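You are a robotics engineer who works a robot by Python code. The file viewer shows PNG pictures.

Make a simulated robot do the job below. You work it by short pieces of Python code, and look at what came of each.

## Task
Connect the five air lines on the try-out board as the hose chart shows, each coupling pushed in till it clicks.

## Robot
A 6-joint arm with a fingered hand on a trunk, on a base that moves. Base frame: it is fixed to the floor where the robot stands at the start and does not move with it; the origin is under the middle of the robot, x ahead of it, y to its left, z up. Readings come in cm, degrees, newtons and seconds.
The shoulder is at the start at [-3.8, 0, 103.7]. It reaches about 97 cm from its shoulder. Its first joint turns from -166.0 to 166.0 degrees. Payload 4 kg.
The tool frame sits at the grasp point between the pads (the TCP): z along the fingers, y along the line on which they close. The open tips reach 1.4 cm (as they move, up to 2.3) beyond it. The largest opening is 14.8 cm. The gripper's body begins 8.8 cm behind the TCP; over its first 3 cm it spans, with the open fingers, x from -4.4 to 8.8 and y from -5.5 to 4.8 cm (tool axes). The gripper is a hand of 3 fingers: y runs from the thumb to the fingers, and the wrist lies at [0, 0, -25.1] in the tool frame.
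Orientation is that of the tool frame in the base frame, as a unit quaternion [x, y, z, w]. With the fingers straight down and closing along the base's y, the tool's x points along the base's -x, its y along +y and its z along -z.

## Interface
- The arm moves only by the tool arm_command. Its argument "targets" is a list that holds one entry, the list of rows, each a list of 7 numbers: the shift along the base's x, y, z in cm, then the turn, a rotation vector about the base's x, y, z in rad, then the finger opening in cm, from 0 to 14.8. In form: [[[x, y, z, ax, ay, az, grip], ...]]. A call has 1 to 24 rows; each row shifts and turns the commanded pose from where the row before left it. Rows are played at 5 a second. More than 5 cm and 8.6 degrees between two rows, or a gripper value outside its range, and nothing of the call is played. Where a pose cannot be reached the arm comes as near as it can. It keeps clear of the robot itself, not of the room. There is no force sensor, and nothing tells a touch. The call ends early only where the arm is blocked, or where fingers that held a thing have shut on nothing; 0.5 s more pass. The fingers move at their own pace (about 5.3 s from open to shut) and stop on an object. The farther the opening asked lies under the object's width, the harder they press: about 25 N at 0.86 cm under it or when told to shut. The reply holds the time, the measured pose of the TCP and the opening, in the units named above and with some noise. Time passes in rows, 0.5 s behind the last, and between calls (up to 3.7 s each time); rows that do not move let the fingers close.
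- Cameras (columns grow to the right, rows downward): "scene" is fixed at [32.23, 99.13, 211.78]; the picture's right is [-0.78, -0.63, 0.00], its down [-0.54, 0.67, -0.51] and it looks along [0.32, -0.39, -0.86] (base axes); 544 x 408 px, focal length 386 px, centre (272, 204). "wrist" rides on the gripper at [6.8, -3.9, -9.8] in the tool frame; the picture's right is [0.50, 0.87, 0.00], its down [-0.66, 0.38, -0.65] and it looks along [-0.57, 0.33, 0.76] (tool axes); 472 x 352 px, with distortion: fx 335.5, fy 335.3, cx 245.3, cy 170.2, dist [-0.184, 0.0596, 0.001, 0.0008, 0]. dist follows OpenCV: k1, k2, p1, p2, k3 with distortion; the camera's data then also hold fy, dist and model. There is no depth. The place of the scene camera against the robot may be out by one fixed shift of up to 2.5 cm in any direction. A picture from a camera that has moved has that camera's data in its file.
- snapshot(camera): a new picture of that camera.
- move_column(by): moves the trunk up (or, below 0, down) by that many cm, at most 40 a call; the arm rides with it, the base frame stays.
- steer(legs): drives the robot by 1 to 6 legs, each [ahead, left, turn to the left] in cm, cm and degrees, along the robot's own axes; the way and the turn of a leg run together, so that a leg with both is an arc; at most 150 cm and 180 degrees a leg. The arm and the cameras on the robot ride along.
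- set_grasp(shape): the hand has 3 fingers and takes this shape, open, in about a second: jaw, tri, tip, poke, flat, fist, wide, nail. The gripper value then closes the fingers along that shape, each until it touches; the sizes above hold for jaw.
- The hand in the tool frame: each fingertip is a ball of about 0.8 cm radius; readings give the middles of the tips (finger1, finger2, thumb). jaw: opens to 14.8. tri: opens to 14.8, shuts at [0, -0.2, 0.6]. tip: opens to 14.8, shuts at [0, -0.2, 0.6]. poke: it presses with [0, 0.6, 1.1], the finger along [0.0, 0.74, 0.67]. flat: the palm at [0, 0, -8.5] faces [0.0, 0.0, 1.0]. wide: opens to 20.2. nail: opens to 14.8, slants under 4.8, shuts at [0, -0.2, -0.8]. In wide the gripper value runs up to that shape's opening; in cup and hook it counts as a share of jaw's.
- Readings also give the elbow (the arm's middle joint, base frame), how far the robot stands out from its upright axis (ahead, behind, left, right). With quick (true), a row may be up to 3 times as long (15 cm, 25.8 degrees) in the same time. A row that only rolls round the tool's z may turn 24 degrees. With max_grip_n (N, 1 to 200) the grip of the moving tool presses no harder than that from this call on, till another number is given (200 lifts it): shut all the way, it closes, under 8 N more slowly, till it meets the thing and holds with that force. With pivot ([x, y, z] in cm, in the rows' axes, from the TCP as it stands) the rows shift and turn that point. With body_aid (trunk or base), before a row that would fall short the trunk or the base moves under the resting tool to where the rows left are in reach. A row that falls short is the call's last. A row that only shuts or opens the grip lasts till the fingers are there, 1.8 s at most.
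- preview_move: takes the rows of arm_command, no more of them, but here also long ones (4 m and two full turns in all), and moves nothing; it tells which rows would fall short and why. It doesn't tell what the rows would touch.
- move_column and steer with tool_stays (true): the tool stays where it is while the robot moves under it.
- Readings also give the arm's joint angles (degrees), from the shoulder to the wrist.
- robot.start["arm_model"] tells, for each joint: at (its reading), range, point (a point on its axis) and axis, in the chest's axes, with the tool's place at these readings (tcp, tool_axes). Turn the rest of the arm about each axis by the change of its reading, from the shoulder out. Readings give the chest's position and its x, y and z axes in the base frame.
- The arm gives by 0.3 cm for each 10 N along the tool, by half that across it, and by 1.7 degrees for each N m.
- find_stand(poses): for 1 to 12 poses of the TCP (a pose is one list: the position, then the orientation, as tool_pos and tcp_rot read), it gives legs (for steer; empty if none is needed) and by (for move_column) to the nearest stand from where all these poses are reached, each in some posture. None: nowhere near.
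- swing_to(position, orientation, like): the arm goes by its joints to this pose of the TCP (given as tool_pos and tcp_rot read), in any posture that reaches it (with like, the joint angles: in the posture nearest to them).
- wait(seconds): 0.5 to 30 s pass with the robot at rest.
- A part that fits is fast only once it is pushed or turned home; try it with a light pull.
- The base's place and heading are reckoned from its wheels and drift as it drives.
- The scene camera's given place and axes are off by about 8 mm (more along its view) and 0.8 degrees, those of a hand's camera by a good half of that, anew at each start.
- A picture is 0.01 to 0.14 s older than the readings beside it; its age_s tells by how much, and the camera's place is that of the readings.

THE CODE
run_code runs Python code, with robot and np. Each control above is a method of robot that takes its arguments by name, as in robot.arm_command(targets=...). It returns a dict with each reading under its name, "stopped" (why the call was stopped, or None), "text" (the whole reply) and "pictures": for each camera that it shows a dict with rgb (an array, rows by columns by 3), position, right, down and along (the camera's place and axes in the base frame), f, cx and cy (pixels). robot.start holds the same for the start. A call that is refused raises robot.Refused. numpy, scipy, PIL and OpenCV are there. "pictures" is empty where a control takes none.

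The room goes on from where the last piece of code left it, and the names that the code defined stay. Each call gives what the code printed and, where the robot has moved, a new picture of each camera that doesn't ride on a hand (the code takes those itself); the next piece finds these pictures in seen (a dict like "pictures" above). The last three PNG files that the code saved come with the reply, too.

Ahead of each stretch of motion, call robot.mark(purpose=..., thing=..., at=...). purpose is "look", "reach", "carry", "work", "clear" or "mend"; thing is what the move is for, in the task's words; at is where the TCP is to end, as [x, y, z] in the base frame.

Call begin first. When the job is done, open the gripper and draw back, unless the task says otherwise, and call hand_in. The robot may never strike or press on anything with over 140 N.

Request:
begin()

```text
The code runs in /workdir/runs/start0.
clock: 0.0
tool_pos: [26.36, 22.34, 132.81]
tcp_rot: [0.0, 1.0, 0.0, 0.0]
width: 14.82
shape: jaw
fingertips: [[7.09, 4.17, 0.62], [-7.12, 4.05, 0.59], [-0.01, -8.17, 0.62]]
joint angles: [-48.5, -2.4, 0.0, 61.1, -8.6, 114.0, -45.6]
elbow: [4.63, 1.68, 140.66]
trunk travel left (down, up): [-18.8, 12.9]
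robot x, y, heading: [-0.35, -0.27, -0.2]
stands out: [34.7, 31.1, 34.0, 26.0]
chest position: [-6.8, -0.11, 104.26]
chest axes: [[0.9831, 0.0, -0.1832], [0.0, 1.0, 0.0], [0.1832, 0.0, 0.9831]]
at 0 s; pictures: scene
```

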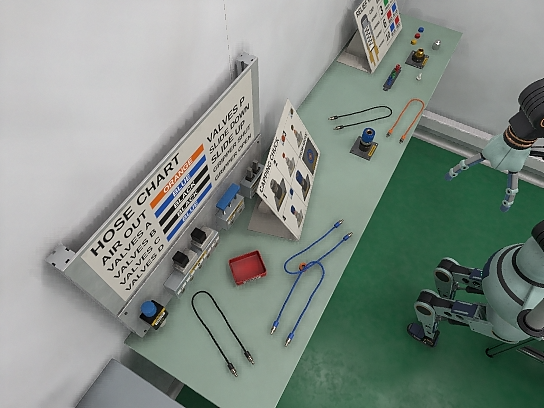

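```python
from PIL import Image
import cv2, json
s=robot.start
print({k:v for k,v in s.items() if k not in('pictures',)})
p=s['pictures']['scene']
print({k:v for k,v in p.items() if k!='rgb'})
Image.fromarray(p['rgb']).resize((1632,1224),Image.LANCZOS).save('a.png')
w=robot.snapshot(camera='wrist')
print(w.keys())
pw=w['pictures']['wrist']
print({k:v for k,v in pw.items() if k!='rgb'})
Image.fromarray(pw['rgb']).resize((944,704),Image.LANCZOS).save('b.png')
```

```text
{'stopped': None, 'text': 'clock: 0.0\ntool_pos: [26.36, 22.34, 132.81]\ntcp_rot: [0.0, 1.0, 0.0, 0.0]\nwidth: 14.82\nshape: jaw\nfingertips: [[7.09, 4.17, 0.62], [-7.12, 4.05, 0.59], [-0.01, -8.17, 0.62]]\njoint angles: [-48.5, -2.4, 0.0, 61.1, -8.6, 114.0, -45.6]\nelbow: [4.63, 1.68, 140.66]\ntrunk travel left (down, up): [-18.8, 12.9]\nrobot x, y, heading: [-0.35, -0.27, -0.2]\nstands out: [34.7, 31.1, 34.0, 26.0]\nchest position: [-6.8, -0.11, 104.26]\nchest axes: [[0.9831, 0.0, -0.1832], [0.0, 1.0, 0.0], [0.1832, 0.0, 0.9831]]', 'clock': 0.0, 'tool_pos': [26.36, 22.34, 132.81], 'tcp_rot': [0.0, 1.0, 0.0, 0.0], 'width': 14.82, 'shape': 'jaw', 'fingertips': [[7.09, 4.17, 0.62], [-7.12, 4.05, 0.59], [-0.01, -8.17, 0.62]], 'joint angles': [-48.5, -2.4, 0.0, 61.1, -8.6, 114.0, -45.6], 'elbow': [4.63, 1.68, 140.66], 'trunk travel left (down, up)': [-18.8, 12.9], 'robot x, y, heading': [-0.35, -0.27, -0.2], 'stands out': [34.7, 31.1, 34.0, 26.0], 'chest position': [-6.8, -0.11, 104.26], 'chest axes': [[0.9831, 0.0, -0.1832], [0.0, 1.0, 0.0], [0.1832, 0.0, 0.9831]], 'arm_model': {'at': [-48.47, -2.4, 0.0, 61.08, -8.64, 114.02, -45.56], 'range': [[-164.0, 164.0], [-84.0, 118.0], [0.0, 0.0], [2.0, 147.0], [-164.0, 164.0], [-115.0, 115.0], [-172.0, 172.0]], 'point': [[3.0, 0.0, -16.75], [3.0, 0.0, 0.0], [2.69,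 -0.35, 11.22], [4.48, 1.67, 37.57], [9.43, 7.27, 46.56], [22.74, 22.3, 58.78], [24.03, 22.3, 51.89]], 'axis': [[0.0, 0.0, -1.0], [-0.7486, 0.663, 0.0], [0.0, 0.0, 0.0], [-0.7486, 0.663, 0.0], [0.5664, 0.6396, 0.5197], [-0.6884, 0.7139, -0.1283], [0.1833, 0.0, -0.9831]], 'slides': [False, False, False, False, False, False, False], 'tcp': [27.34, 22.3, 34.13], 'tool_axes': [[-0.9831, -0.0001, -0.1833], [-0.0001, 1.0, 0.0], [0.1833, 0.0, -0.9831]]}}
{'position': array([ 32.23,  99.13, 211.78]), 'right': array([-0.777 , -0.6295,  0.    ]), 'down': array([-0.5425,  0.6696, -0.5072]), 'along': array([ 0.3193, -0.3941, -0.8618]), 'f': 386.1, 'cx': 272.0, 'cy': 204.0, 'age_s': 0.11}
dict_keys(['stopped', 'text', 'taken', 'pictures'])
{'position': array([ 19.61,  18.34, 142.56]), 'right': array([-0.4999,  0.8661,  0.0014]), 'down': array([0.6558, 0.3773, 0.6539]), 'along': array([ 0.5658,  0.3277, -0.7566]), 'f': 335.5, 'cx': 245.3, 'cy': 170.2, 'fy': 335.3, 'dist': array([-0.184 ,  0.0596,  0.001 ,  0.0008,  0.    ]), 'model': 'radial', 'age_s': 0.019}
at 0 s; pictures: a.png, b.png
```

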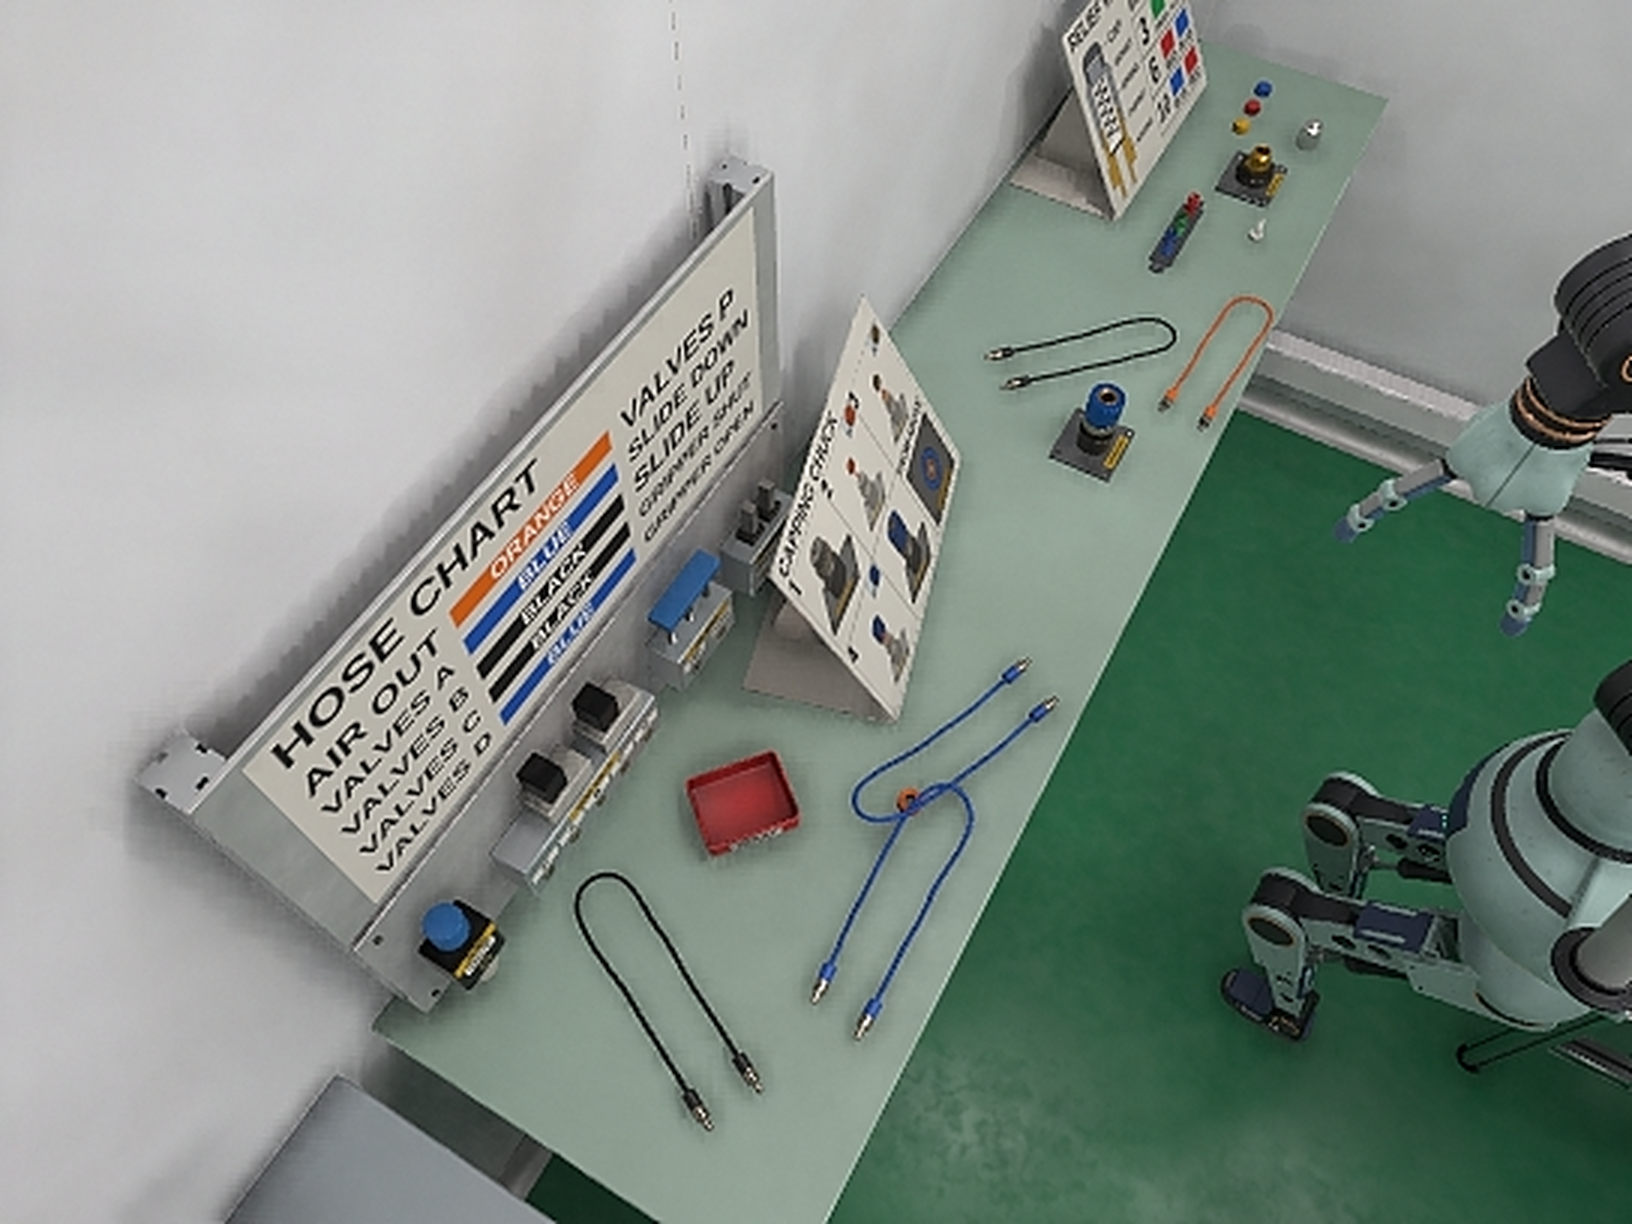

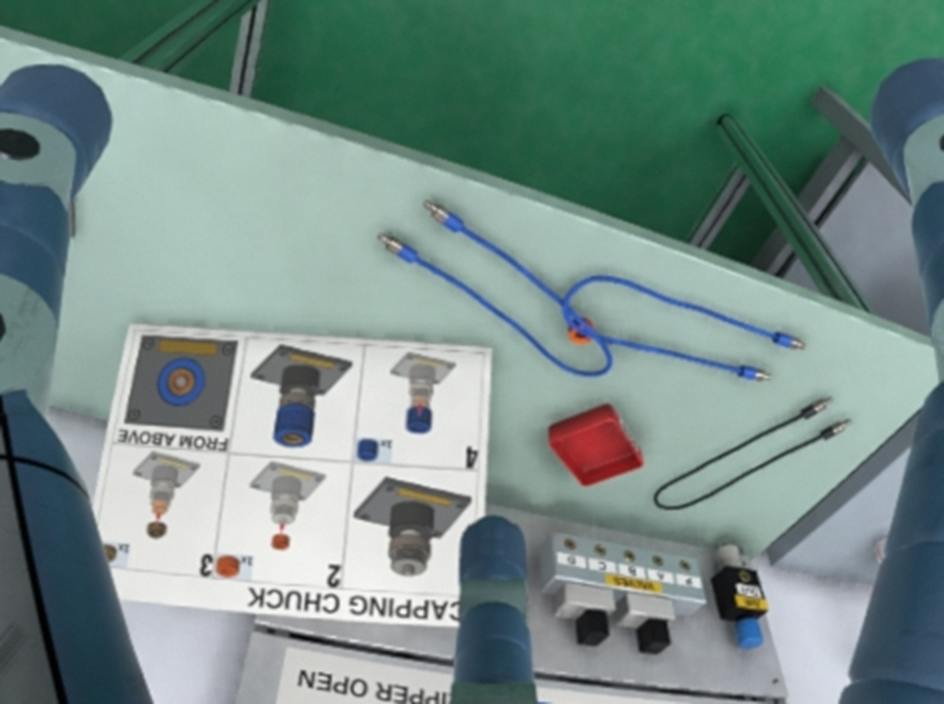

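```python
from scipy.spatial.transform import Rotation as R
def snap(cam,n=6):
    ims=[];P=[]
    for i in range(n):
        p=robot.snapshot(camera=cam)['pictures'][cam]
        ims.append(p['rgb'].astype(float));P.append(p)
    q=dict(p)
    for k in('position','right','down','along'):
        q[k]=np.mean([np.array(x[k]) for x in P],0)
    q['rgb']=np.clip(np.mean(ims,0),0,255).astype(np.uint8)
    return q
def crop(p,box,scale,name,rot=0,grid=None):
    im=p['rgb'] if isinstance(p,dict) else p
    x0,y0,x1,y1=box
    I=Image.fromarray(im).crop(box).resize((int((x1-x0)*scale),int((y1-y0)*scale)),Image.BICUBIC)
    if grid:
        from PIL import ImageDraw
        d=ImageDraw.Draw(I)
        for x in range((x0//grid+1)*grid,x1,grid):
            X=(x+0.5-x0)*scale
            d.line([(X,0),(X,8)],fill=(255,0,0)); d.text((X+2,8),str(x),fill=(255,0,0))
        for y in range((y0//grid+1)*grid,y1,grid):
            Y=(y+0.5-y0)*scale
            d.line([(0,Y),(8,Y)],fill=(255,0,0)); d.text((10,Y-5),str(y),fill=(255,0,0))
    if rot: I=I.rotate(rot,expand=True)
    I.save(name)
def Kd(p):
    K=np.array([[p['f'],0,p['cx']],[0,p.get('fy',p['f']),p['cy']],[0,0,1.]])
    return K,np.array(p.get('dist',np.zeros(5)),float)
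def ray(p,u,v):
    K,d=Kd(p)
    xy=cv2.undistortPointsIter(np.array([[[u,v]]],float),K,d,None,None,(cv2.TERM_CRITERIA_COUNT,50,0))[0,0]
    r=xy[0]*np.array(p['right'])+xy[1]*np.array(p['down'])+np.array(p['along'])
    return np.array(p['position'],float),r/np.linalg.norm(r)
def onz(p,u,v,z):
    o,r=ray(p,u,v);return o+r*(z-o[2])/r[2]
def proj(p,X):
    K,d=Kd(p);X=np.atleast_2d(X)-np.array(p['position'])
    C=np.stack([X@np.array(p['right']),X@np.array(p['down']),X@np.array(p['along'])],1)
    uv,_=cv2.projectPoints(C,np.zeros(3),np.zeros(3),K,d);return uv[:,0].squeeze()
def tri(*obs):
    A=np.zeros((3,3));b=np.zeros(3);rs=[]
    for p,u,v in obs:
        o,r=ray(p,u,v);M=np.eye(3)-np.outer(r,r);A+=M;b+=M@o;rs.append((o,M))
    X=np.linalg.solve(A,b)
    return X,[round(float(np.linalg.norm(M@(X-o))),2) for o,M in rs]
np.set_printoptions(precision=2,suppress=True,linewidth=150)
S0=snap('scene',10);W0=snap('wrist',10)
crop(S0,(60,60,300,350),5,'a.png',grid=20)
crop(W0,(230,220,420,352),7,'b.png',rot=180)
crop(S0,(180,200,370,390),7,'c.png',grid=10)
print(robot.snapshot(camera='wrist')['text'])
```

```text
taken
at 0 s; pictures: a.png, b.png, c.png
```

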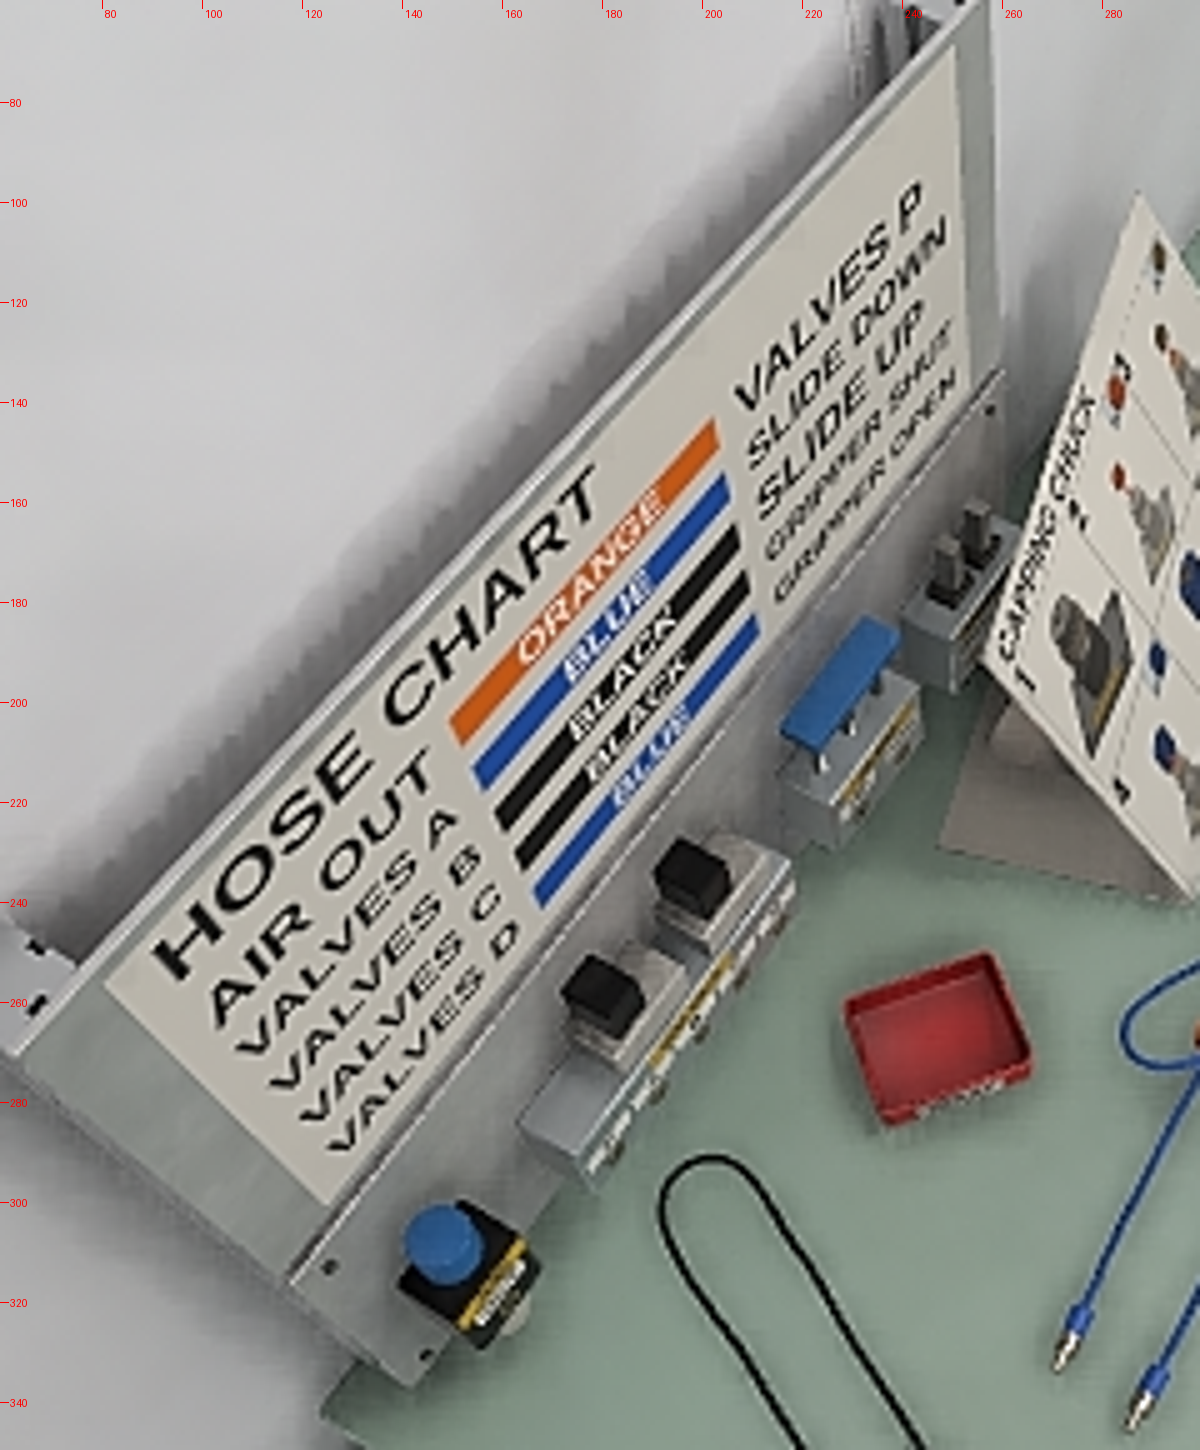

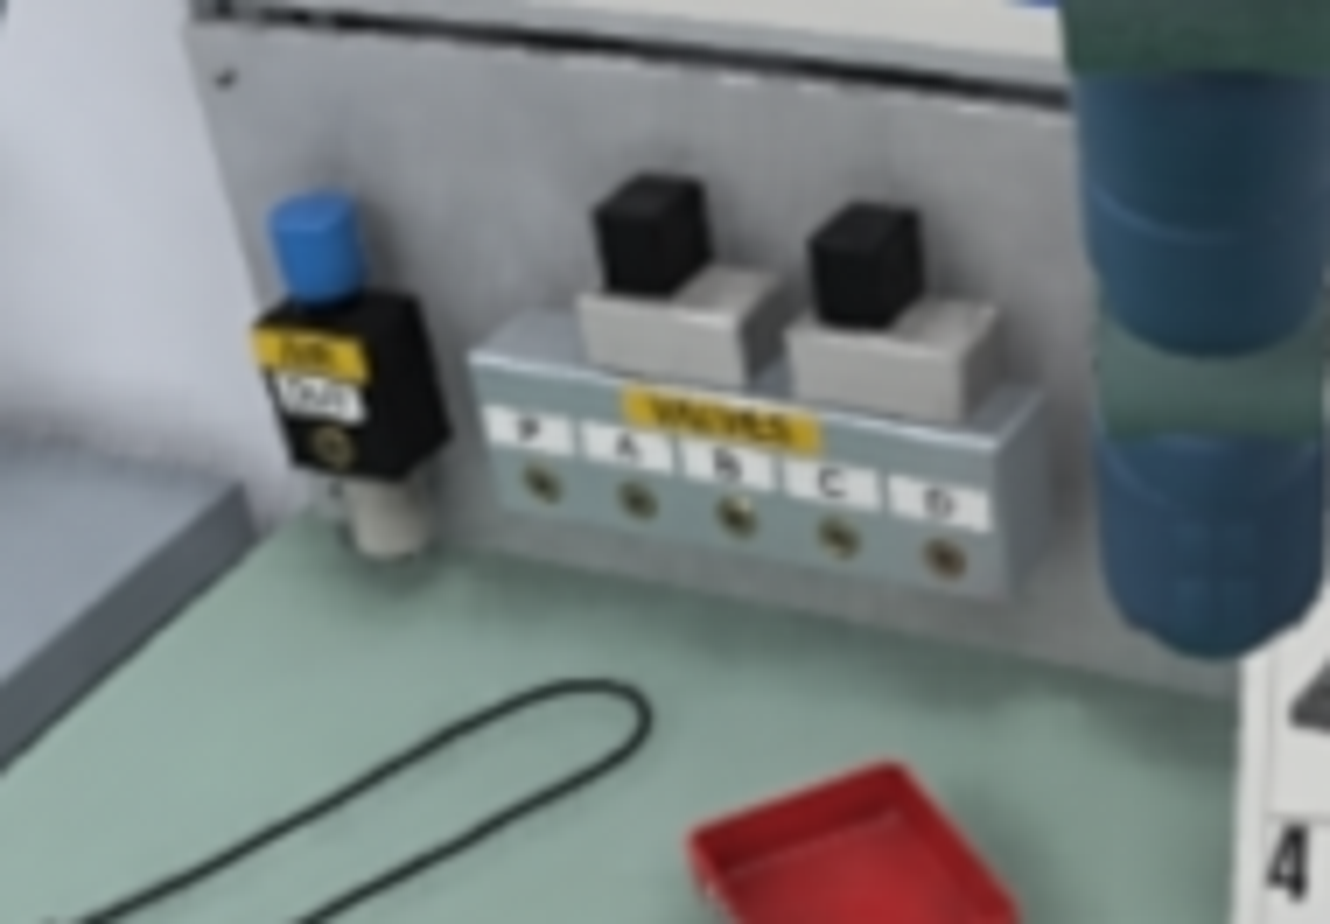

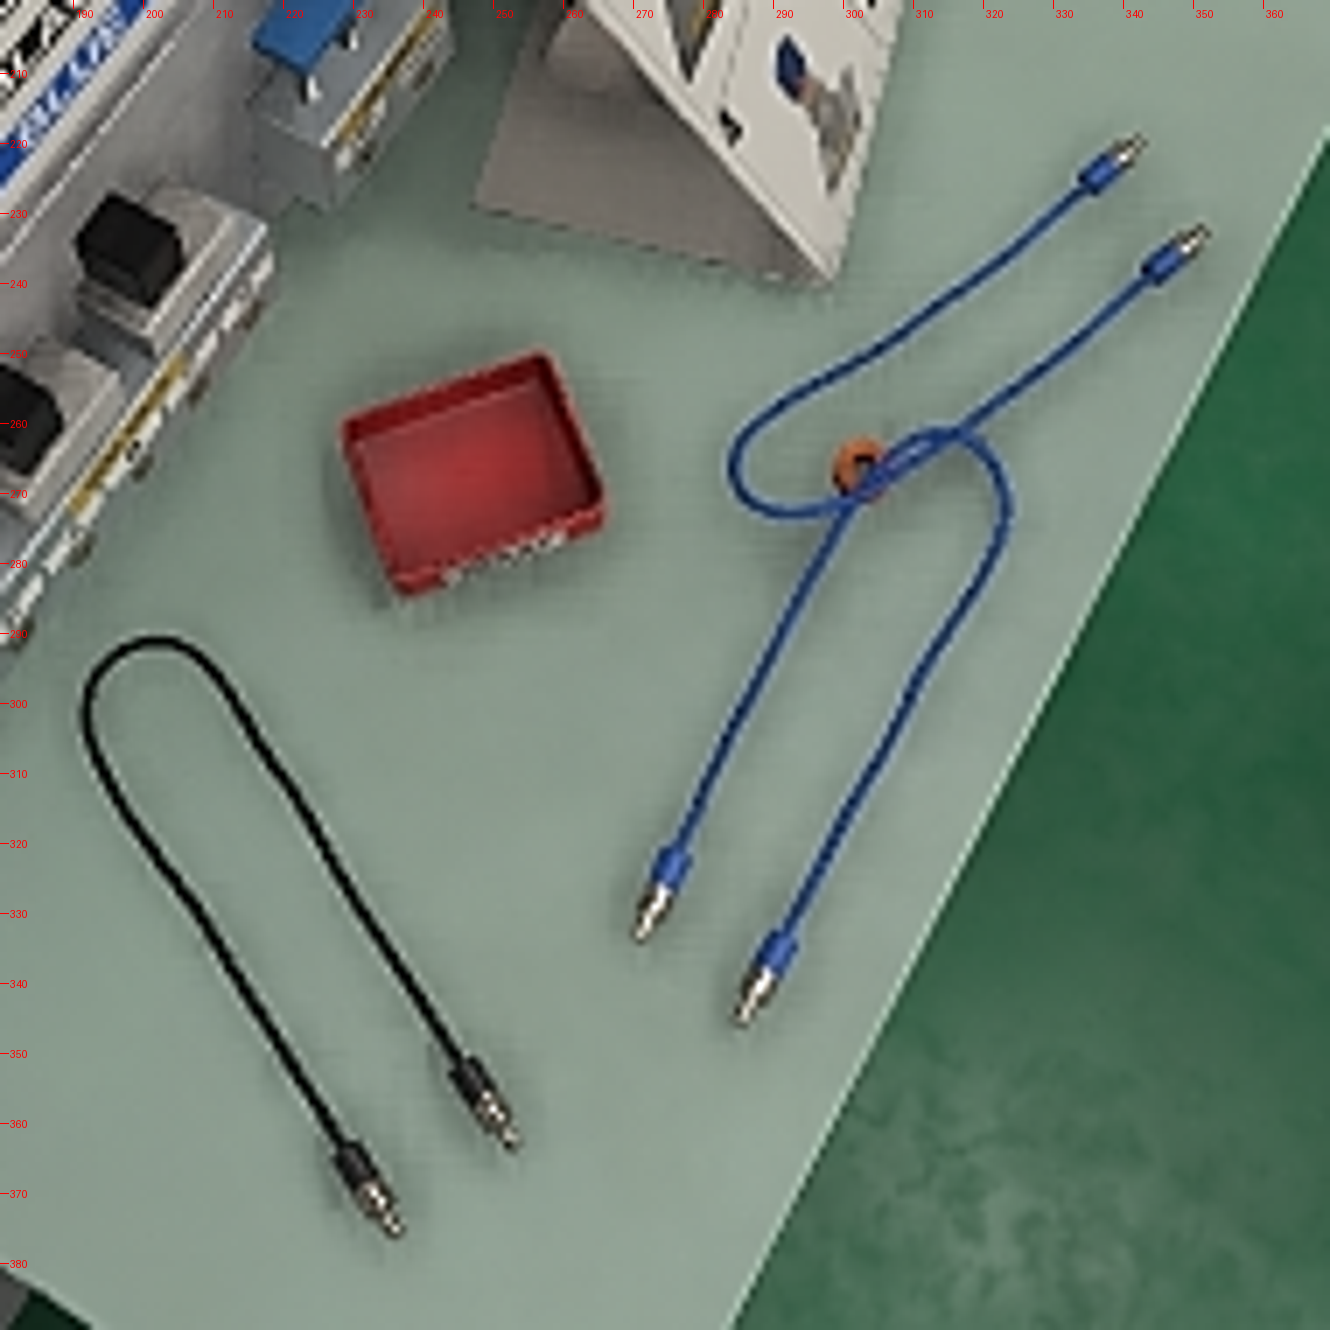

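```python
crop(W0,(170,80,440,270),5,'a.png',grid=10)
crop(W0,(240,240,420,352),7,'b.png',grid=10)
crop(S0,(310,80,440,170),10,'c.png',grid=10)
```

```text
at 0 s; pictures: a.png, b.png, c.png
```

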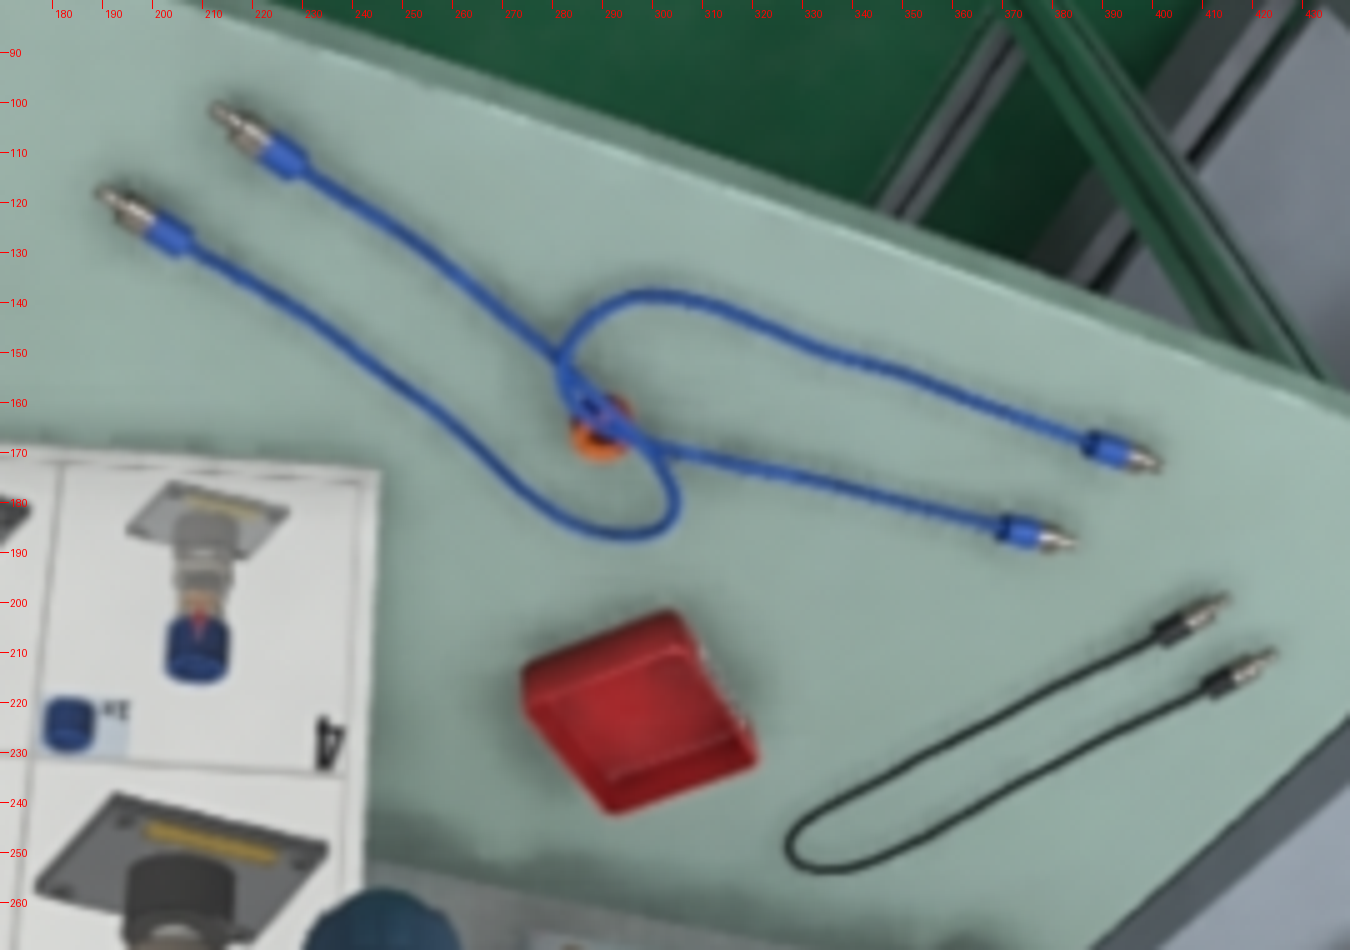

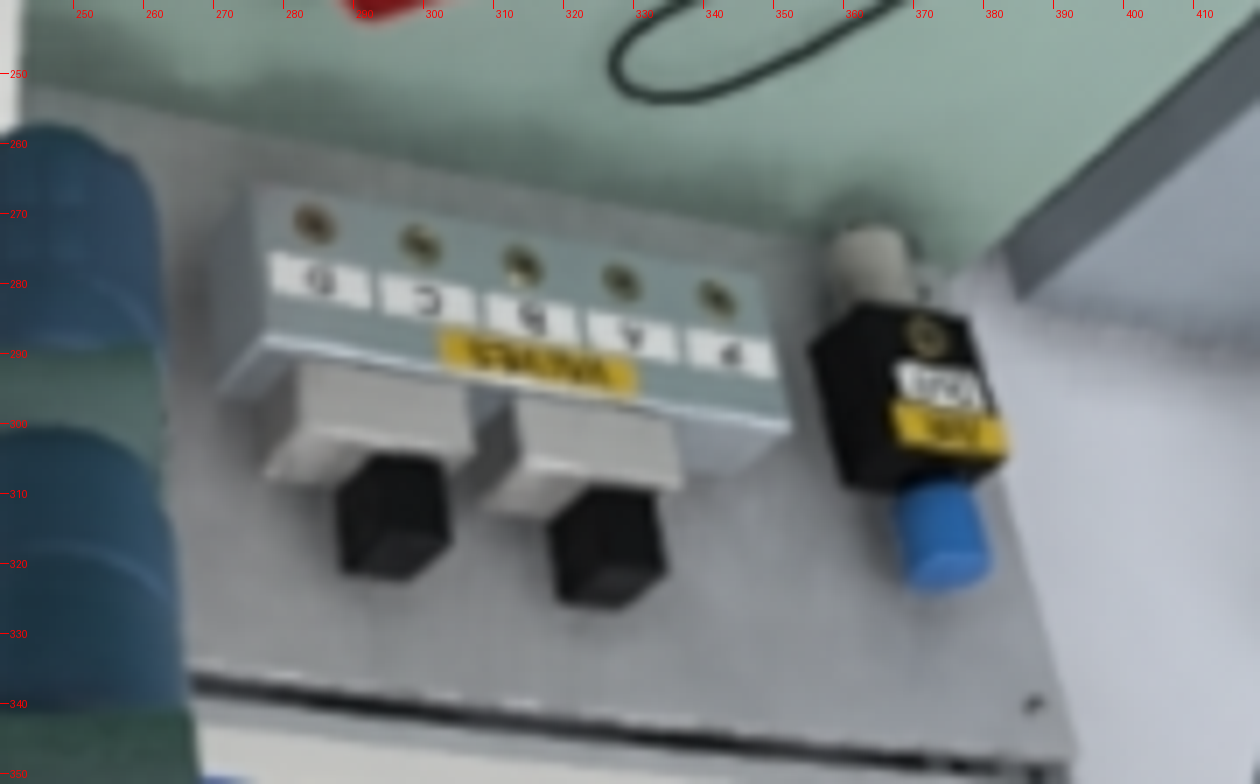

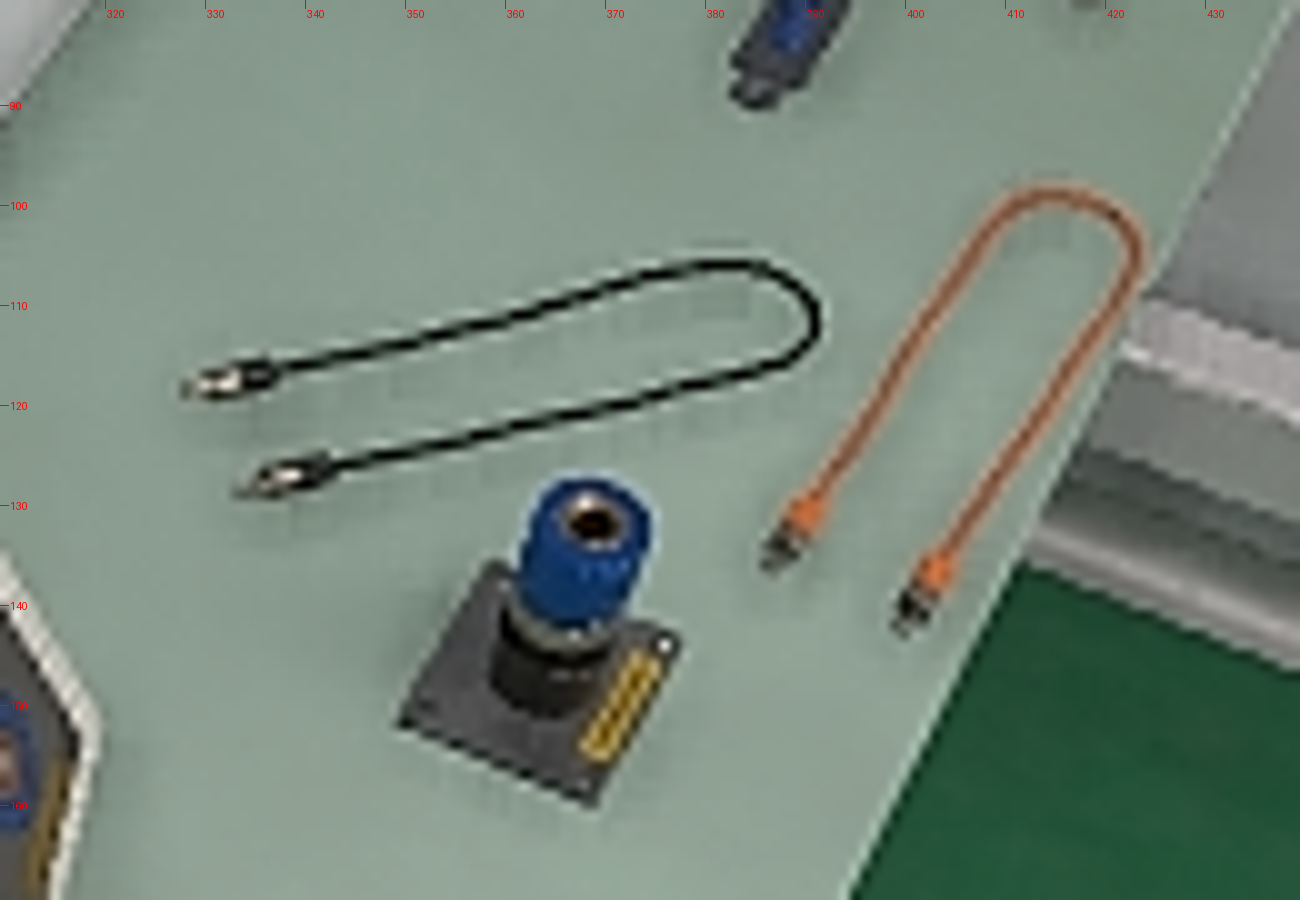

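```python
def c2p(box,scale,X,Y): return (box[0]+X/scale-0.5, box[1]+Y/scale-0.5)
sA=lambda X,Y:c2p((180,200),7,X,Y); wA=lambda X,Y:c2p((170,80),5,X,Y); wB=lambda X,Y:c2p((240,240),7,X,Y); sB=lambda X,Y:c2p((60,60),5,X,Y)
pairs={'b1a':(sA(1143,140),wA(97,190)),'b1b':(sA(1208,230),wA(211,108)),'b2a':(sA(637,940),wA(1076,543)),'b2b':(sA(738,1025),wA(1162,464)),
'k1a':(sA(517,1148),wA(1229,598)),'k1b':(sA(400,1236),wA(1277,654)),
'cardcorner':(sA(833,283),wA(381,470)),
'D':(sA(248,316),wB(314,223)),'C':(sA(196,390),wB(420,245)),'B':(sA(142,466),wB(521,265)),'A':(sA(80,548),wB(621,282)),'P':(sA(18,630),wB(716,298)),
'knob':(sB(441,1241),wB(947,570)),'screw':(sB(329,1267),wB(1035,704)),'ring':(sA(860,467),wA(600,432))}
for k,(a,b) in pairs.items():
    print(k,*tri((S0,*a),(W0,*b)))
```

```text
b1a [56.16 27.4  82.64] [1.48, 1.48]
b1b [50.49 29.79 82.43] [1.43, 1.43]
b2a [50.63 78.01 83.02] [0.99, 0.99]
b2b [44.65 78.07 82.89] [0.92, 0.92]
k1a [49.12 88.38 83.31] [1.01, 1.01]
k1b [50.71 94.35 83.47] [0.97, 0.97]
cardcorner [63.84 45.18 82.84] [1.19, 1.19]
D [82.65 68.22 91.94] [1.14, 1.14]
C [81.82 72.71 92.12] [1.09, 1.09]
B [81.04 77.16 92.23] [1.05, 1.05]
A [80.44 81.89 92.1 ] [0.98, 0.98]
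P [79.8  86.5  92.04] [0.88, 0.88]
knob [ 79.93  97.34 101.96] [1.11, 1.11]
screw [ 81.39 102.3  106.57] [0.86, 0.86]
ring [56.62 52.68 83.01] [1.19, 1.19]
at 0 s; pictures: none, as the robot has not moved
```

```python
def ortho(p,z,xr,yr,res,name,grid=10):
    # image up = +x, image right = -y
    xs=np.arange(xr[1],xr[0],-1/res);ys=np.arange(yr[1],yr[0],-1/res)
    X,Y=np.meshgrid(xs,ys,indexing='ij')
    P=np.stack([X,Y,np.full_like(X,z)],-1).reshape(-1,3)-p['position']
    C=np.stack([P@p['right'],P@p['down'],P@p['along']],1)
    K,d=Kd(p);x=C[:,0]/C[:,2];y=C[:,1]/C[:,2];r2=x*x+y*y
    k=1+d[0]*r2+d[1]*r2*r2
    u=K[0,0]*(x*k+2*d[2]*x*y+d[3]*(r2+2*x*x))+K[0,2];v=K[1,1]*(y*k+d[2]*(r2+2*y*y)+2*d[3]*x*y)+K[1,2]
    u[C[:,2]<=0]=-100
    im=cv2.remap(p['rgb'],u.reshape(X.shape).astype(np.float32),v.reshape(X.shape).astype(np.float32),cv2.INTER_CUBIC)
    from PIL import ImageDraw
    I=Image.fromarray(im);dr=ImageDraw.Draw(I,'RGBA')
    for gx in np.arange(np.ceil(xr[0]/grid)*grid,xr[1],grid):
        r=(xr[1]-gx)*res;dr.line([(0,r),(im.shape[1],r)],fill=(255,255,0,70));dr.text((2,r),'x%g'%gx,fill=(255,0,0))
    for gy in np.arange(np.ceil(yr[0]/grid)*grid,yr[1],grid):
        c=(yr[1]-gy)*res;dr.line([(c,0),(c,im.shape[0])],fill=(255,255,0,70));dr.text((c+2,2),'y%g'%gy,fill=(255,0,0))
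    I.save(name)
ortho(S0,82,(20,120),(-50,120),9,'a.png')
ortho(W0,82,(20,120),(-10,120),9,'b.png')
crop(S0,(200,90,330,250),8,'c.png',grid=10)
```

```text
at 0 s; pictures: a.png, b.png, c.png
```

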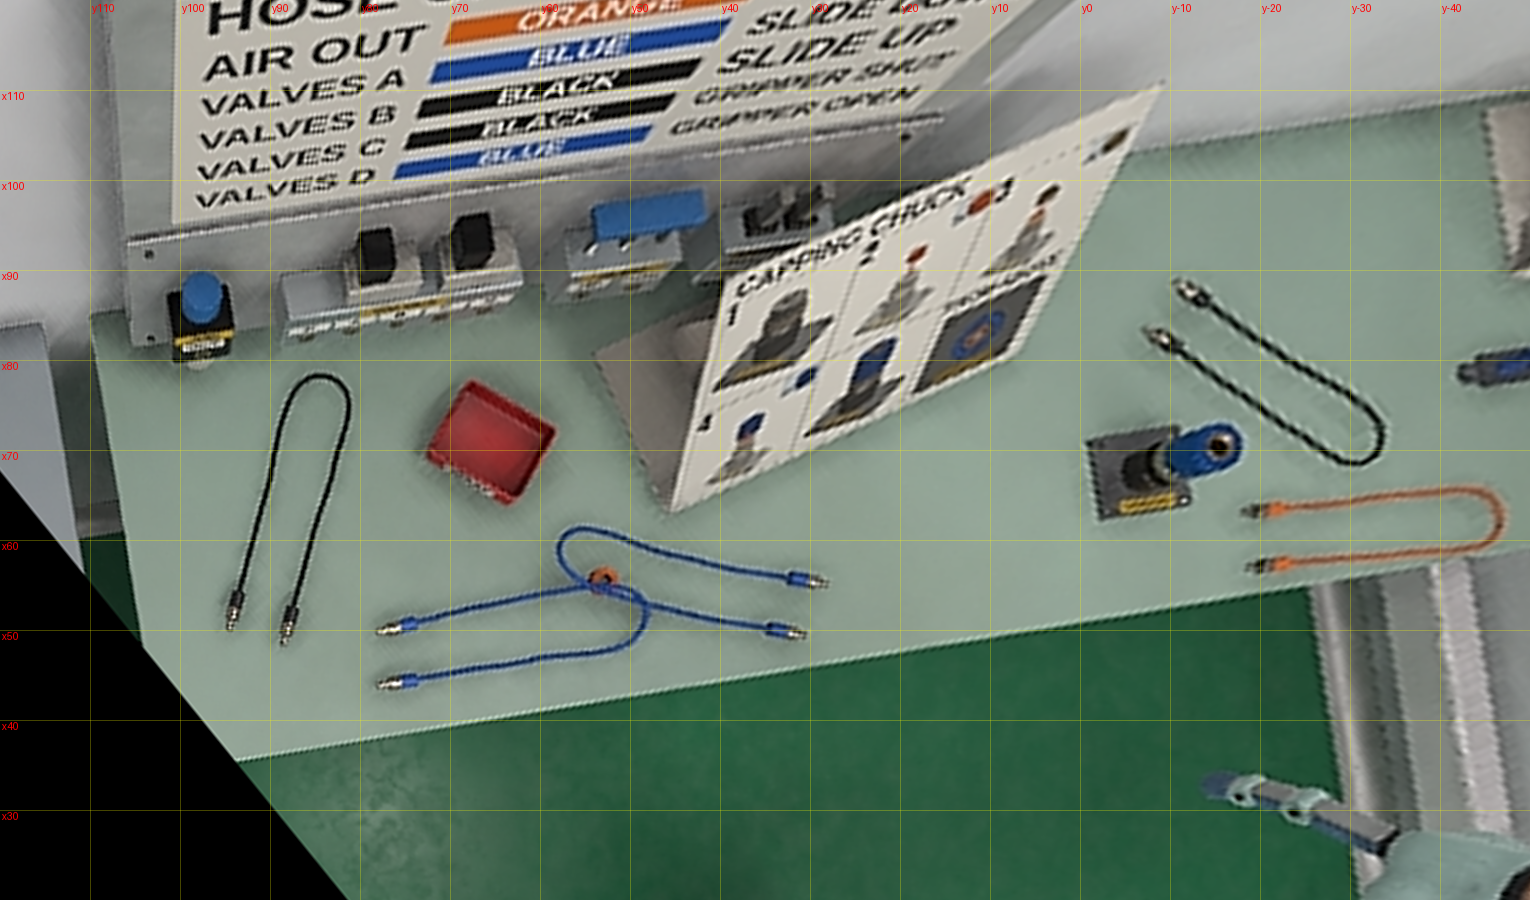

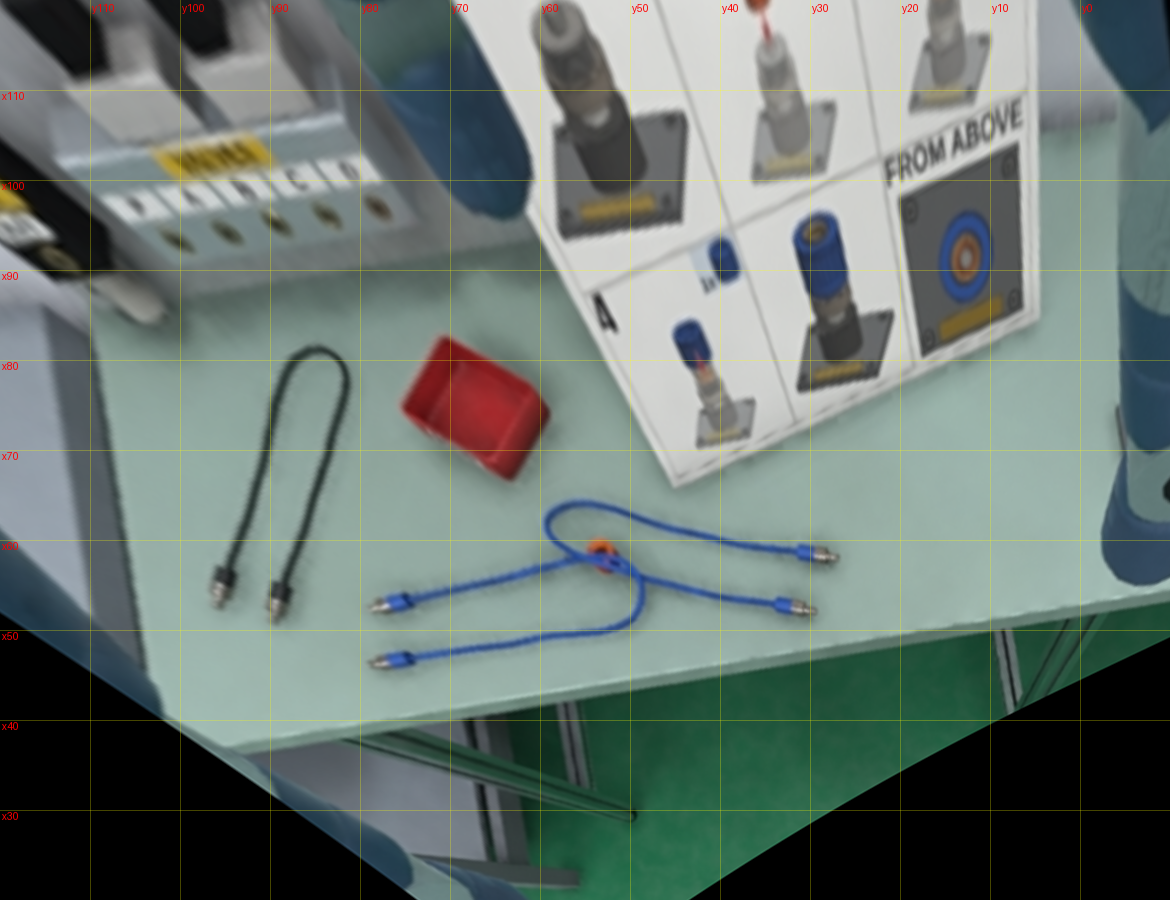

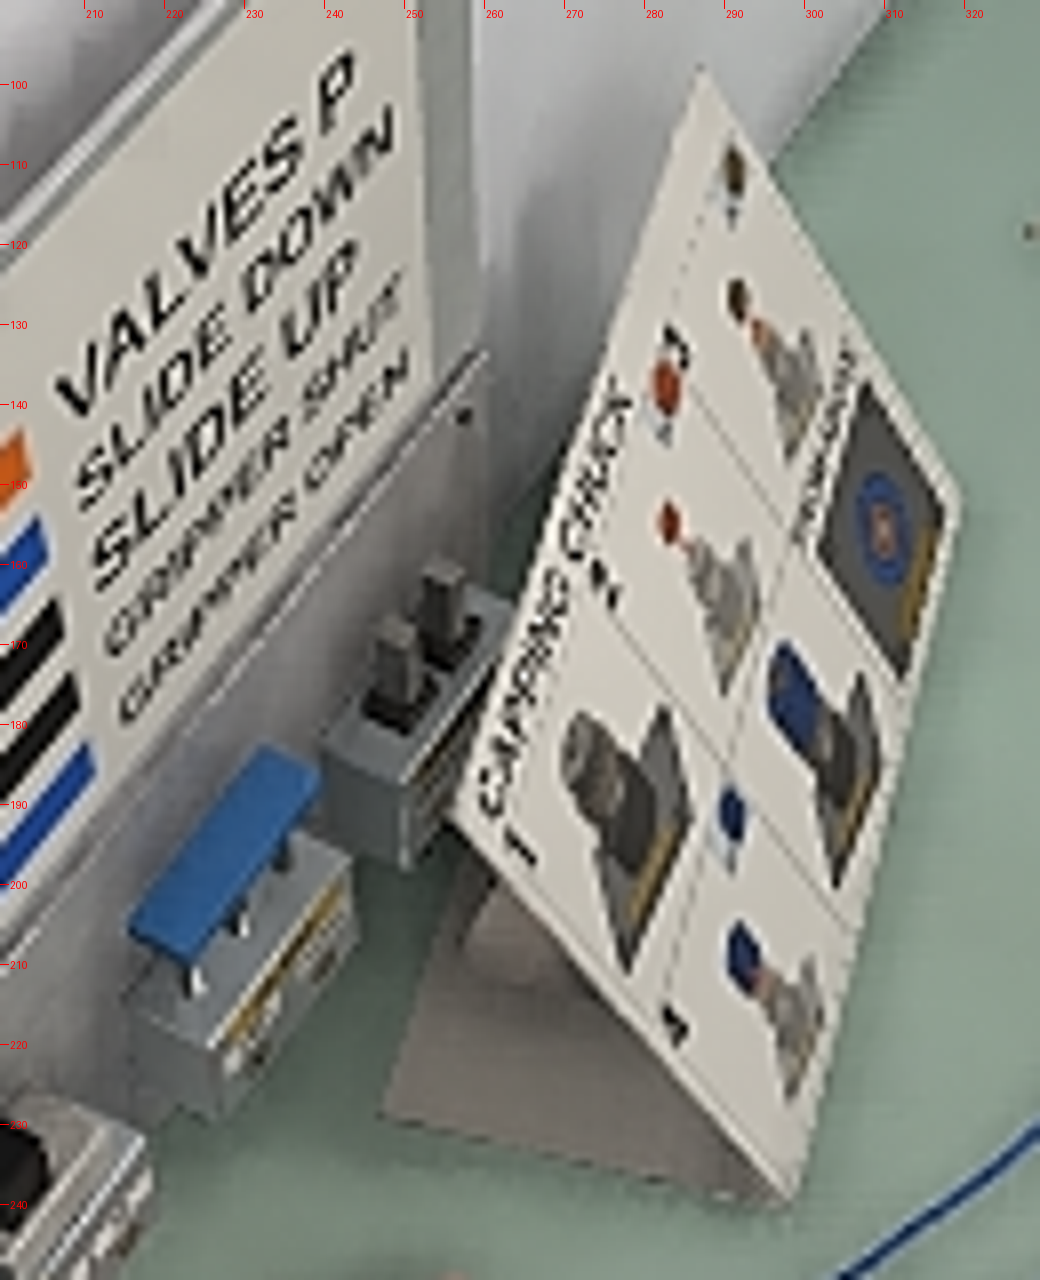

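```python
yaw=np.radians(9.3);n=np.array([np.cos(yaw),np.sin(yaw),0]);l=np.array([-np.sin(yaw),np.cos(yaw),0]);UP=np.array([0,0,1.])
def unit(v): v=np.array(v,float);return v/np.linalg.norm(v)
def graspR(d,th=45,roll=0):
    # plug direction d, hand leaning back th deg from vertical, thumb ahead/on top; roll about d
    d=unit(d);u=unit(UP-d*(UP@d));u=R.from_rotvec(d*np.radians(roll)).apply(u)
    t=np.radians(th);z=d*np.sin(t)-u*np.cos(t);y=-d*np.cos(t)-u*np.sin(t)
    return R.from_matrix(np.stack([np.cross(y,z),y,z],1))
def pose(p,r): return [float(x) for x in p]+[float(x) for x in r.as_quat()]
sC=lambda X,Y:c2p((200,90),8,X,Y)
print('card BR',tri((S0,*sC(961,495)),(W0,64.5,161.5)))
bl=onz(S0,*sC(792,1205),82);bk=onz(S0,*sC(382,1113),82);br=onz(S0,*sC(961,495),82)
print(bl,bk,br,np.linalg.norm(bk-bl),np.linalg.norm(br-bl))
e=unit(br-bl)
for nm,px,p0 in(('TL',sC(452,818),bl),('TR',sC(703,68),br)):
    o,r=ray(S0,*px);X=o+r*((p0-o)@e)/(r@e);print(nm,X,(X-p0)@unit(bk-bl),np.linalg.norm(X-p0))
ports0={'OUT':[77,96.5,92],'P':[79.8,86.5,92],'D':[82.6,68.2,92],'G':[87.7,37.5,92]}
ps=[pose(np.array(v)-2*n,graspR(n)) for v in ports0.values()]
r=robot.find_stand(poses=ps);print(r['text'])
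r=robot.find_stand(poses=[pose([81.5,-10,83],graspR([.6,.8,0]))]);print(r['text'])
r=robot.find_stand(poses=[pose([64,-22,83],graspR([-.1,1,0]))]);print(r['text'])
for x in (85,90,95,100,105,110):
    r=robot.find_stand(poses=[pose([x,60,100],R.from_quat([0,1,0,0]))]);print(x,r['text'])
crop(S0,(380,70,544,370),5,'a.png',grid=10)
```

```text
card BR (array([81.55,  6.07, 83.21]), [1.6, 1.6])
[62.95 45.65 82.  ] [80.78 53.98 82.  ] [80.92  6.95 82.  ] 19.68336735573801 42.67423701337581
TL [ 76.79  52.08 109.57] 15.264884781820868 31.51170391392459
TR [ 94.5   13.26 108.88] 14.975756405696895 30.7726886406996
legs: [[30.0, 45.0, 0.0]]
by: 0.0
legs: [[22.5, 0.0, 0.0]]
by: 0.0
legs: [[22.5, -7.5, 0.0]]
by: 0.0
85 legs: [[37.5, 45.0, 0.0]]
by: 0.0
90 legs: [[52.5, 37.5, 0.0], [0.0, 0.0, 15.0]]
by: -10.0
95 legs: [[52.5, 45.0, 0.0], [0.0, 0.0, 30.0]]
by: -10.0
100 legs: [[52.5, 45.0, 0.0], [0.0, 0.0, 30.0]]
by: -10.0
105 legs: [[52.5, 45.0, 0.0], [0.0, 0.0, 30.0]]
by: -10.0
110 legs: None
by: None
at 0 s; pictures: scene, a.png
```

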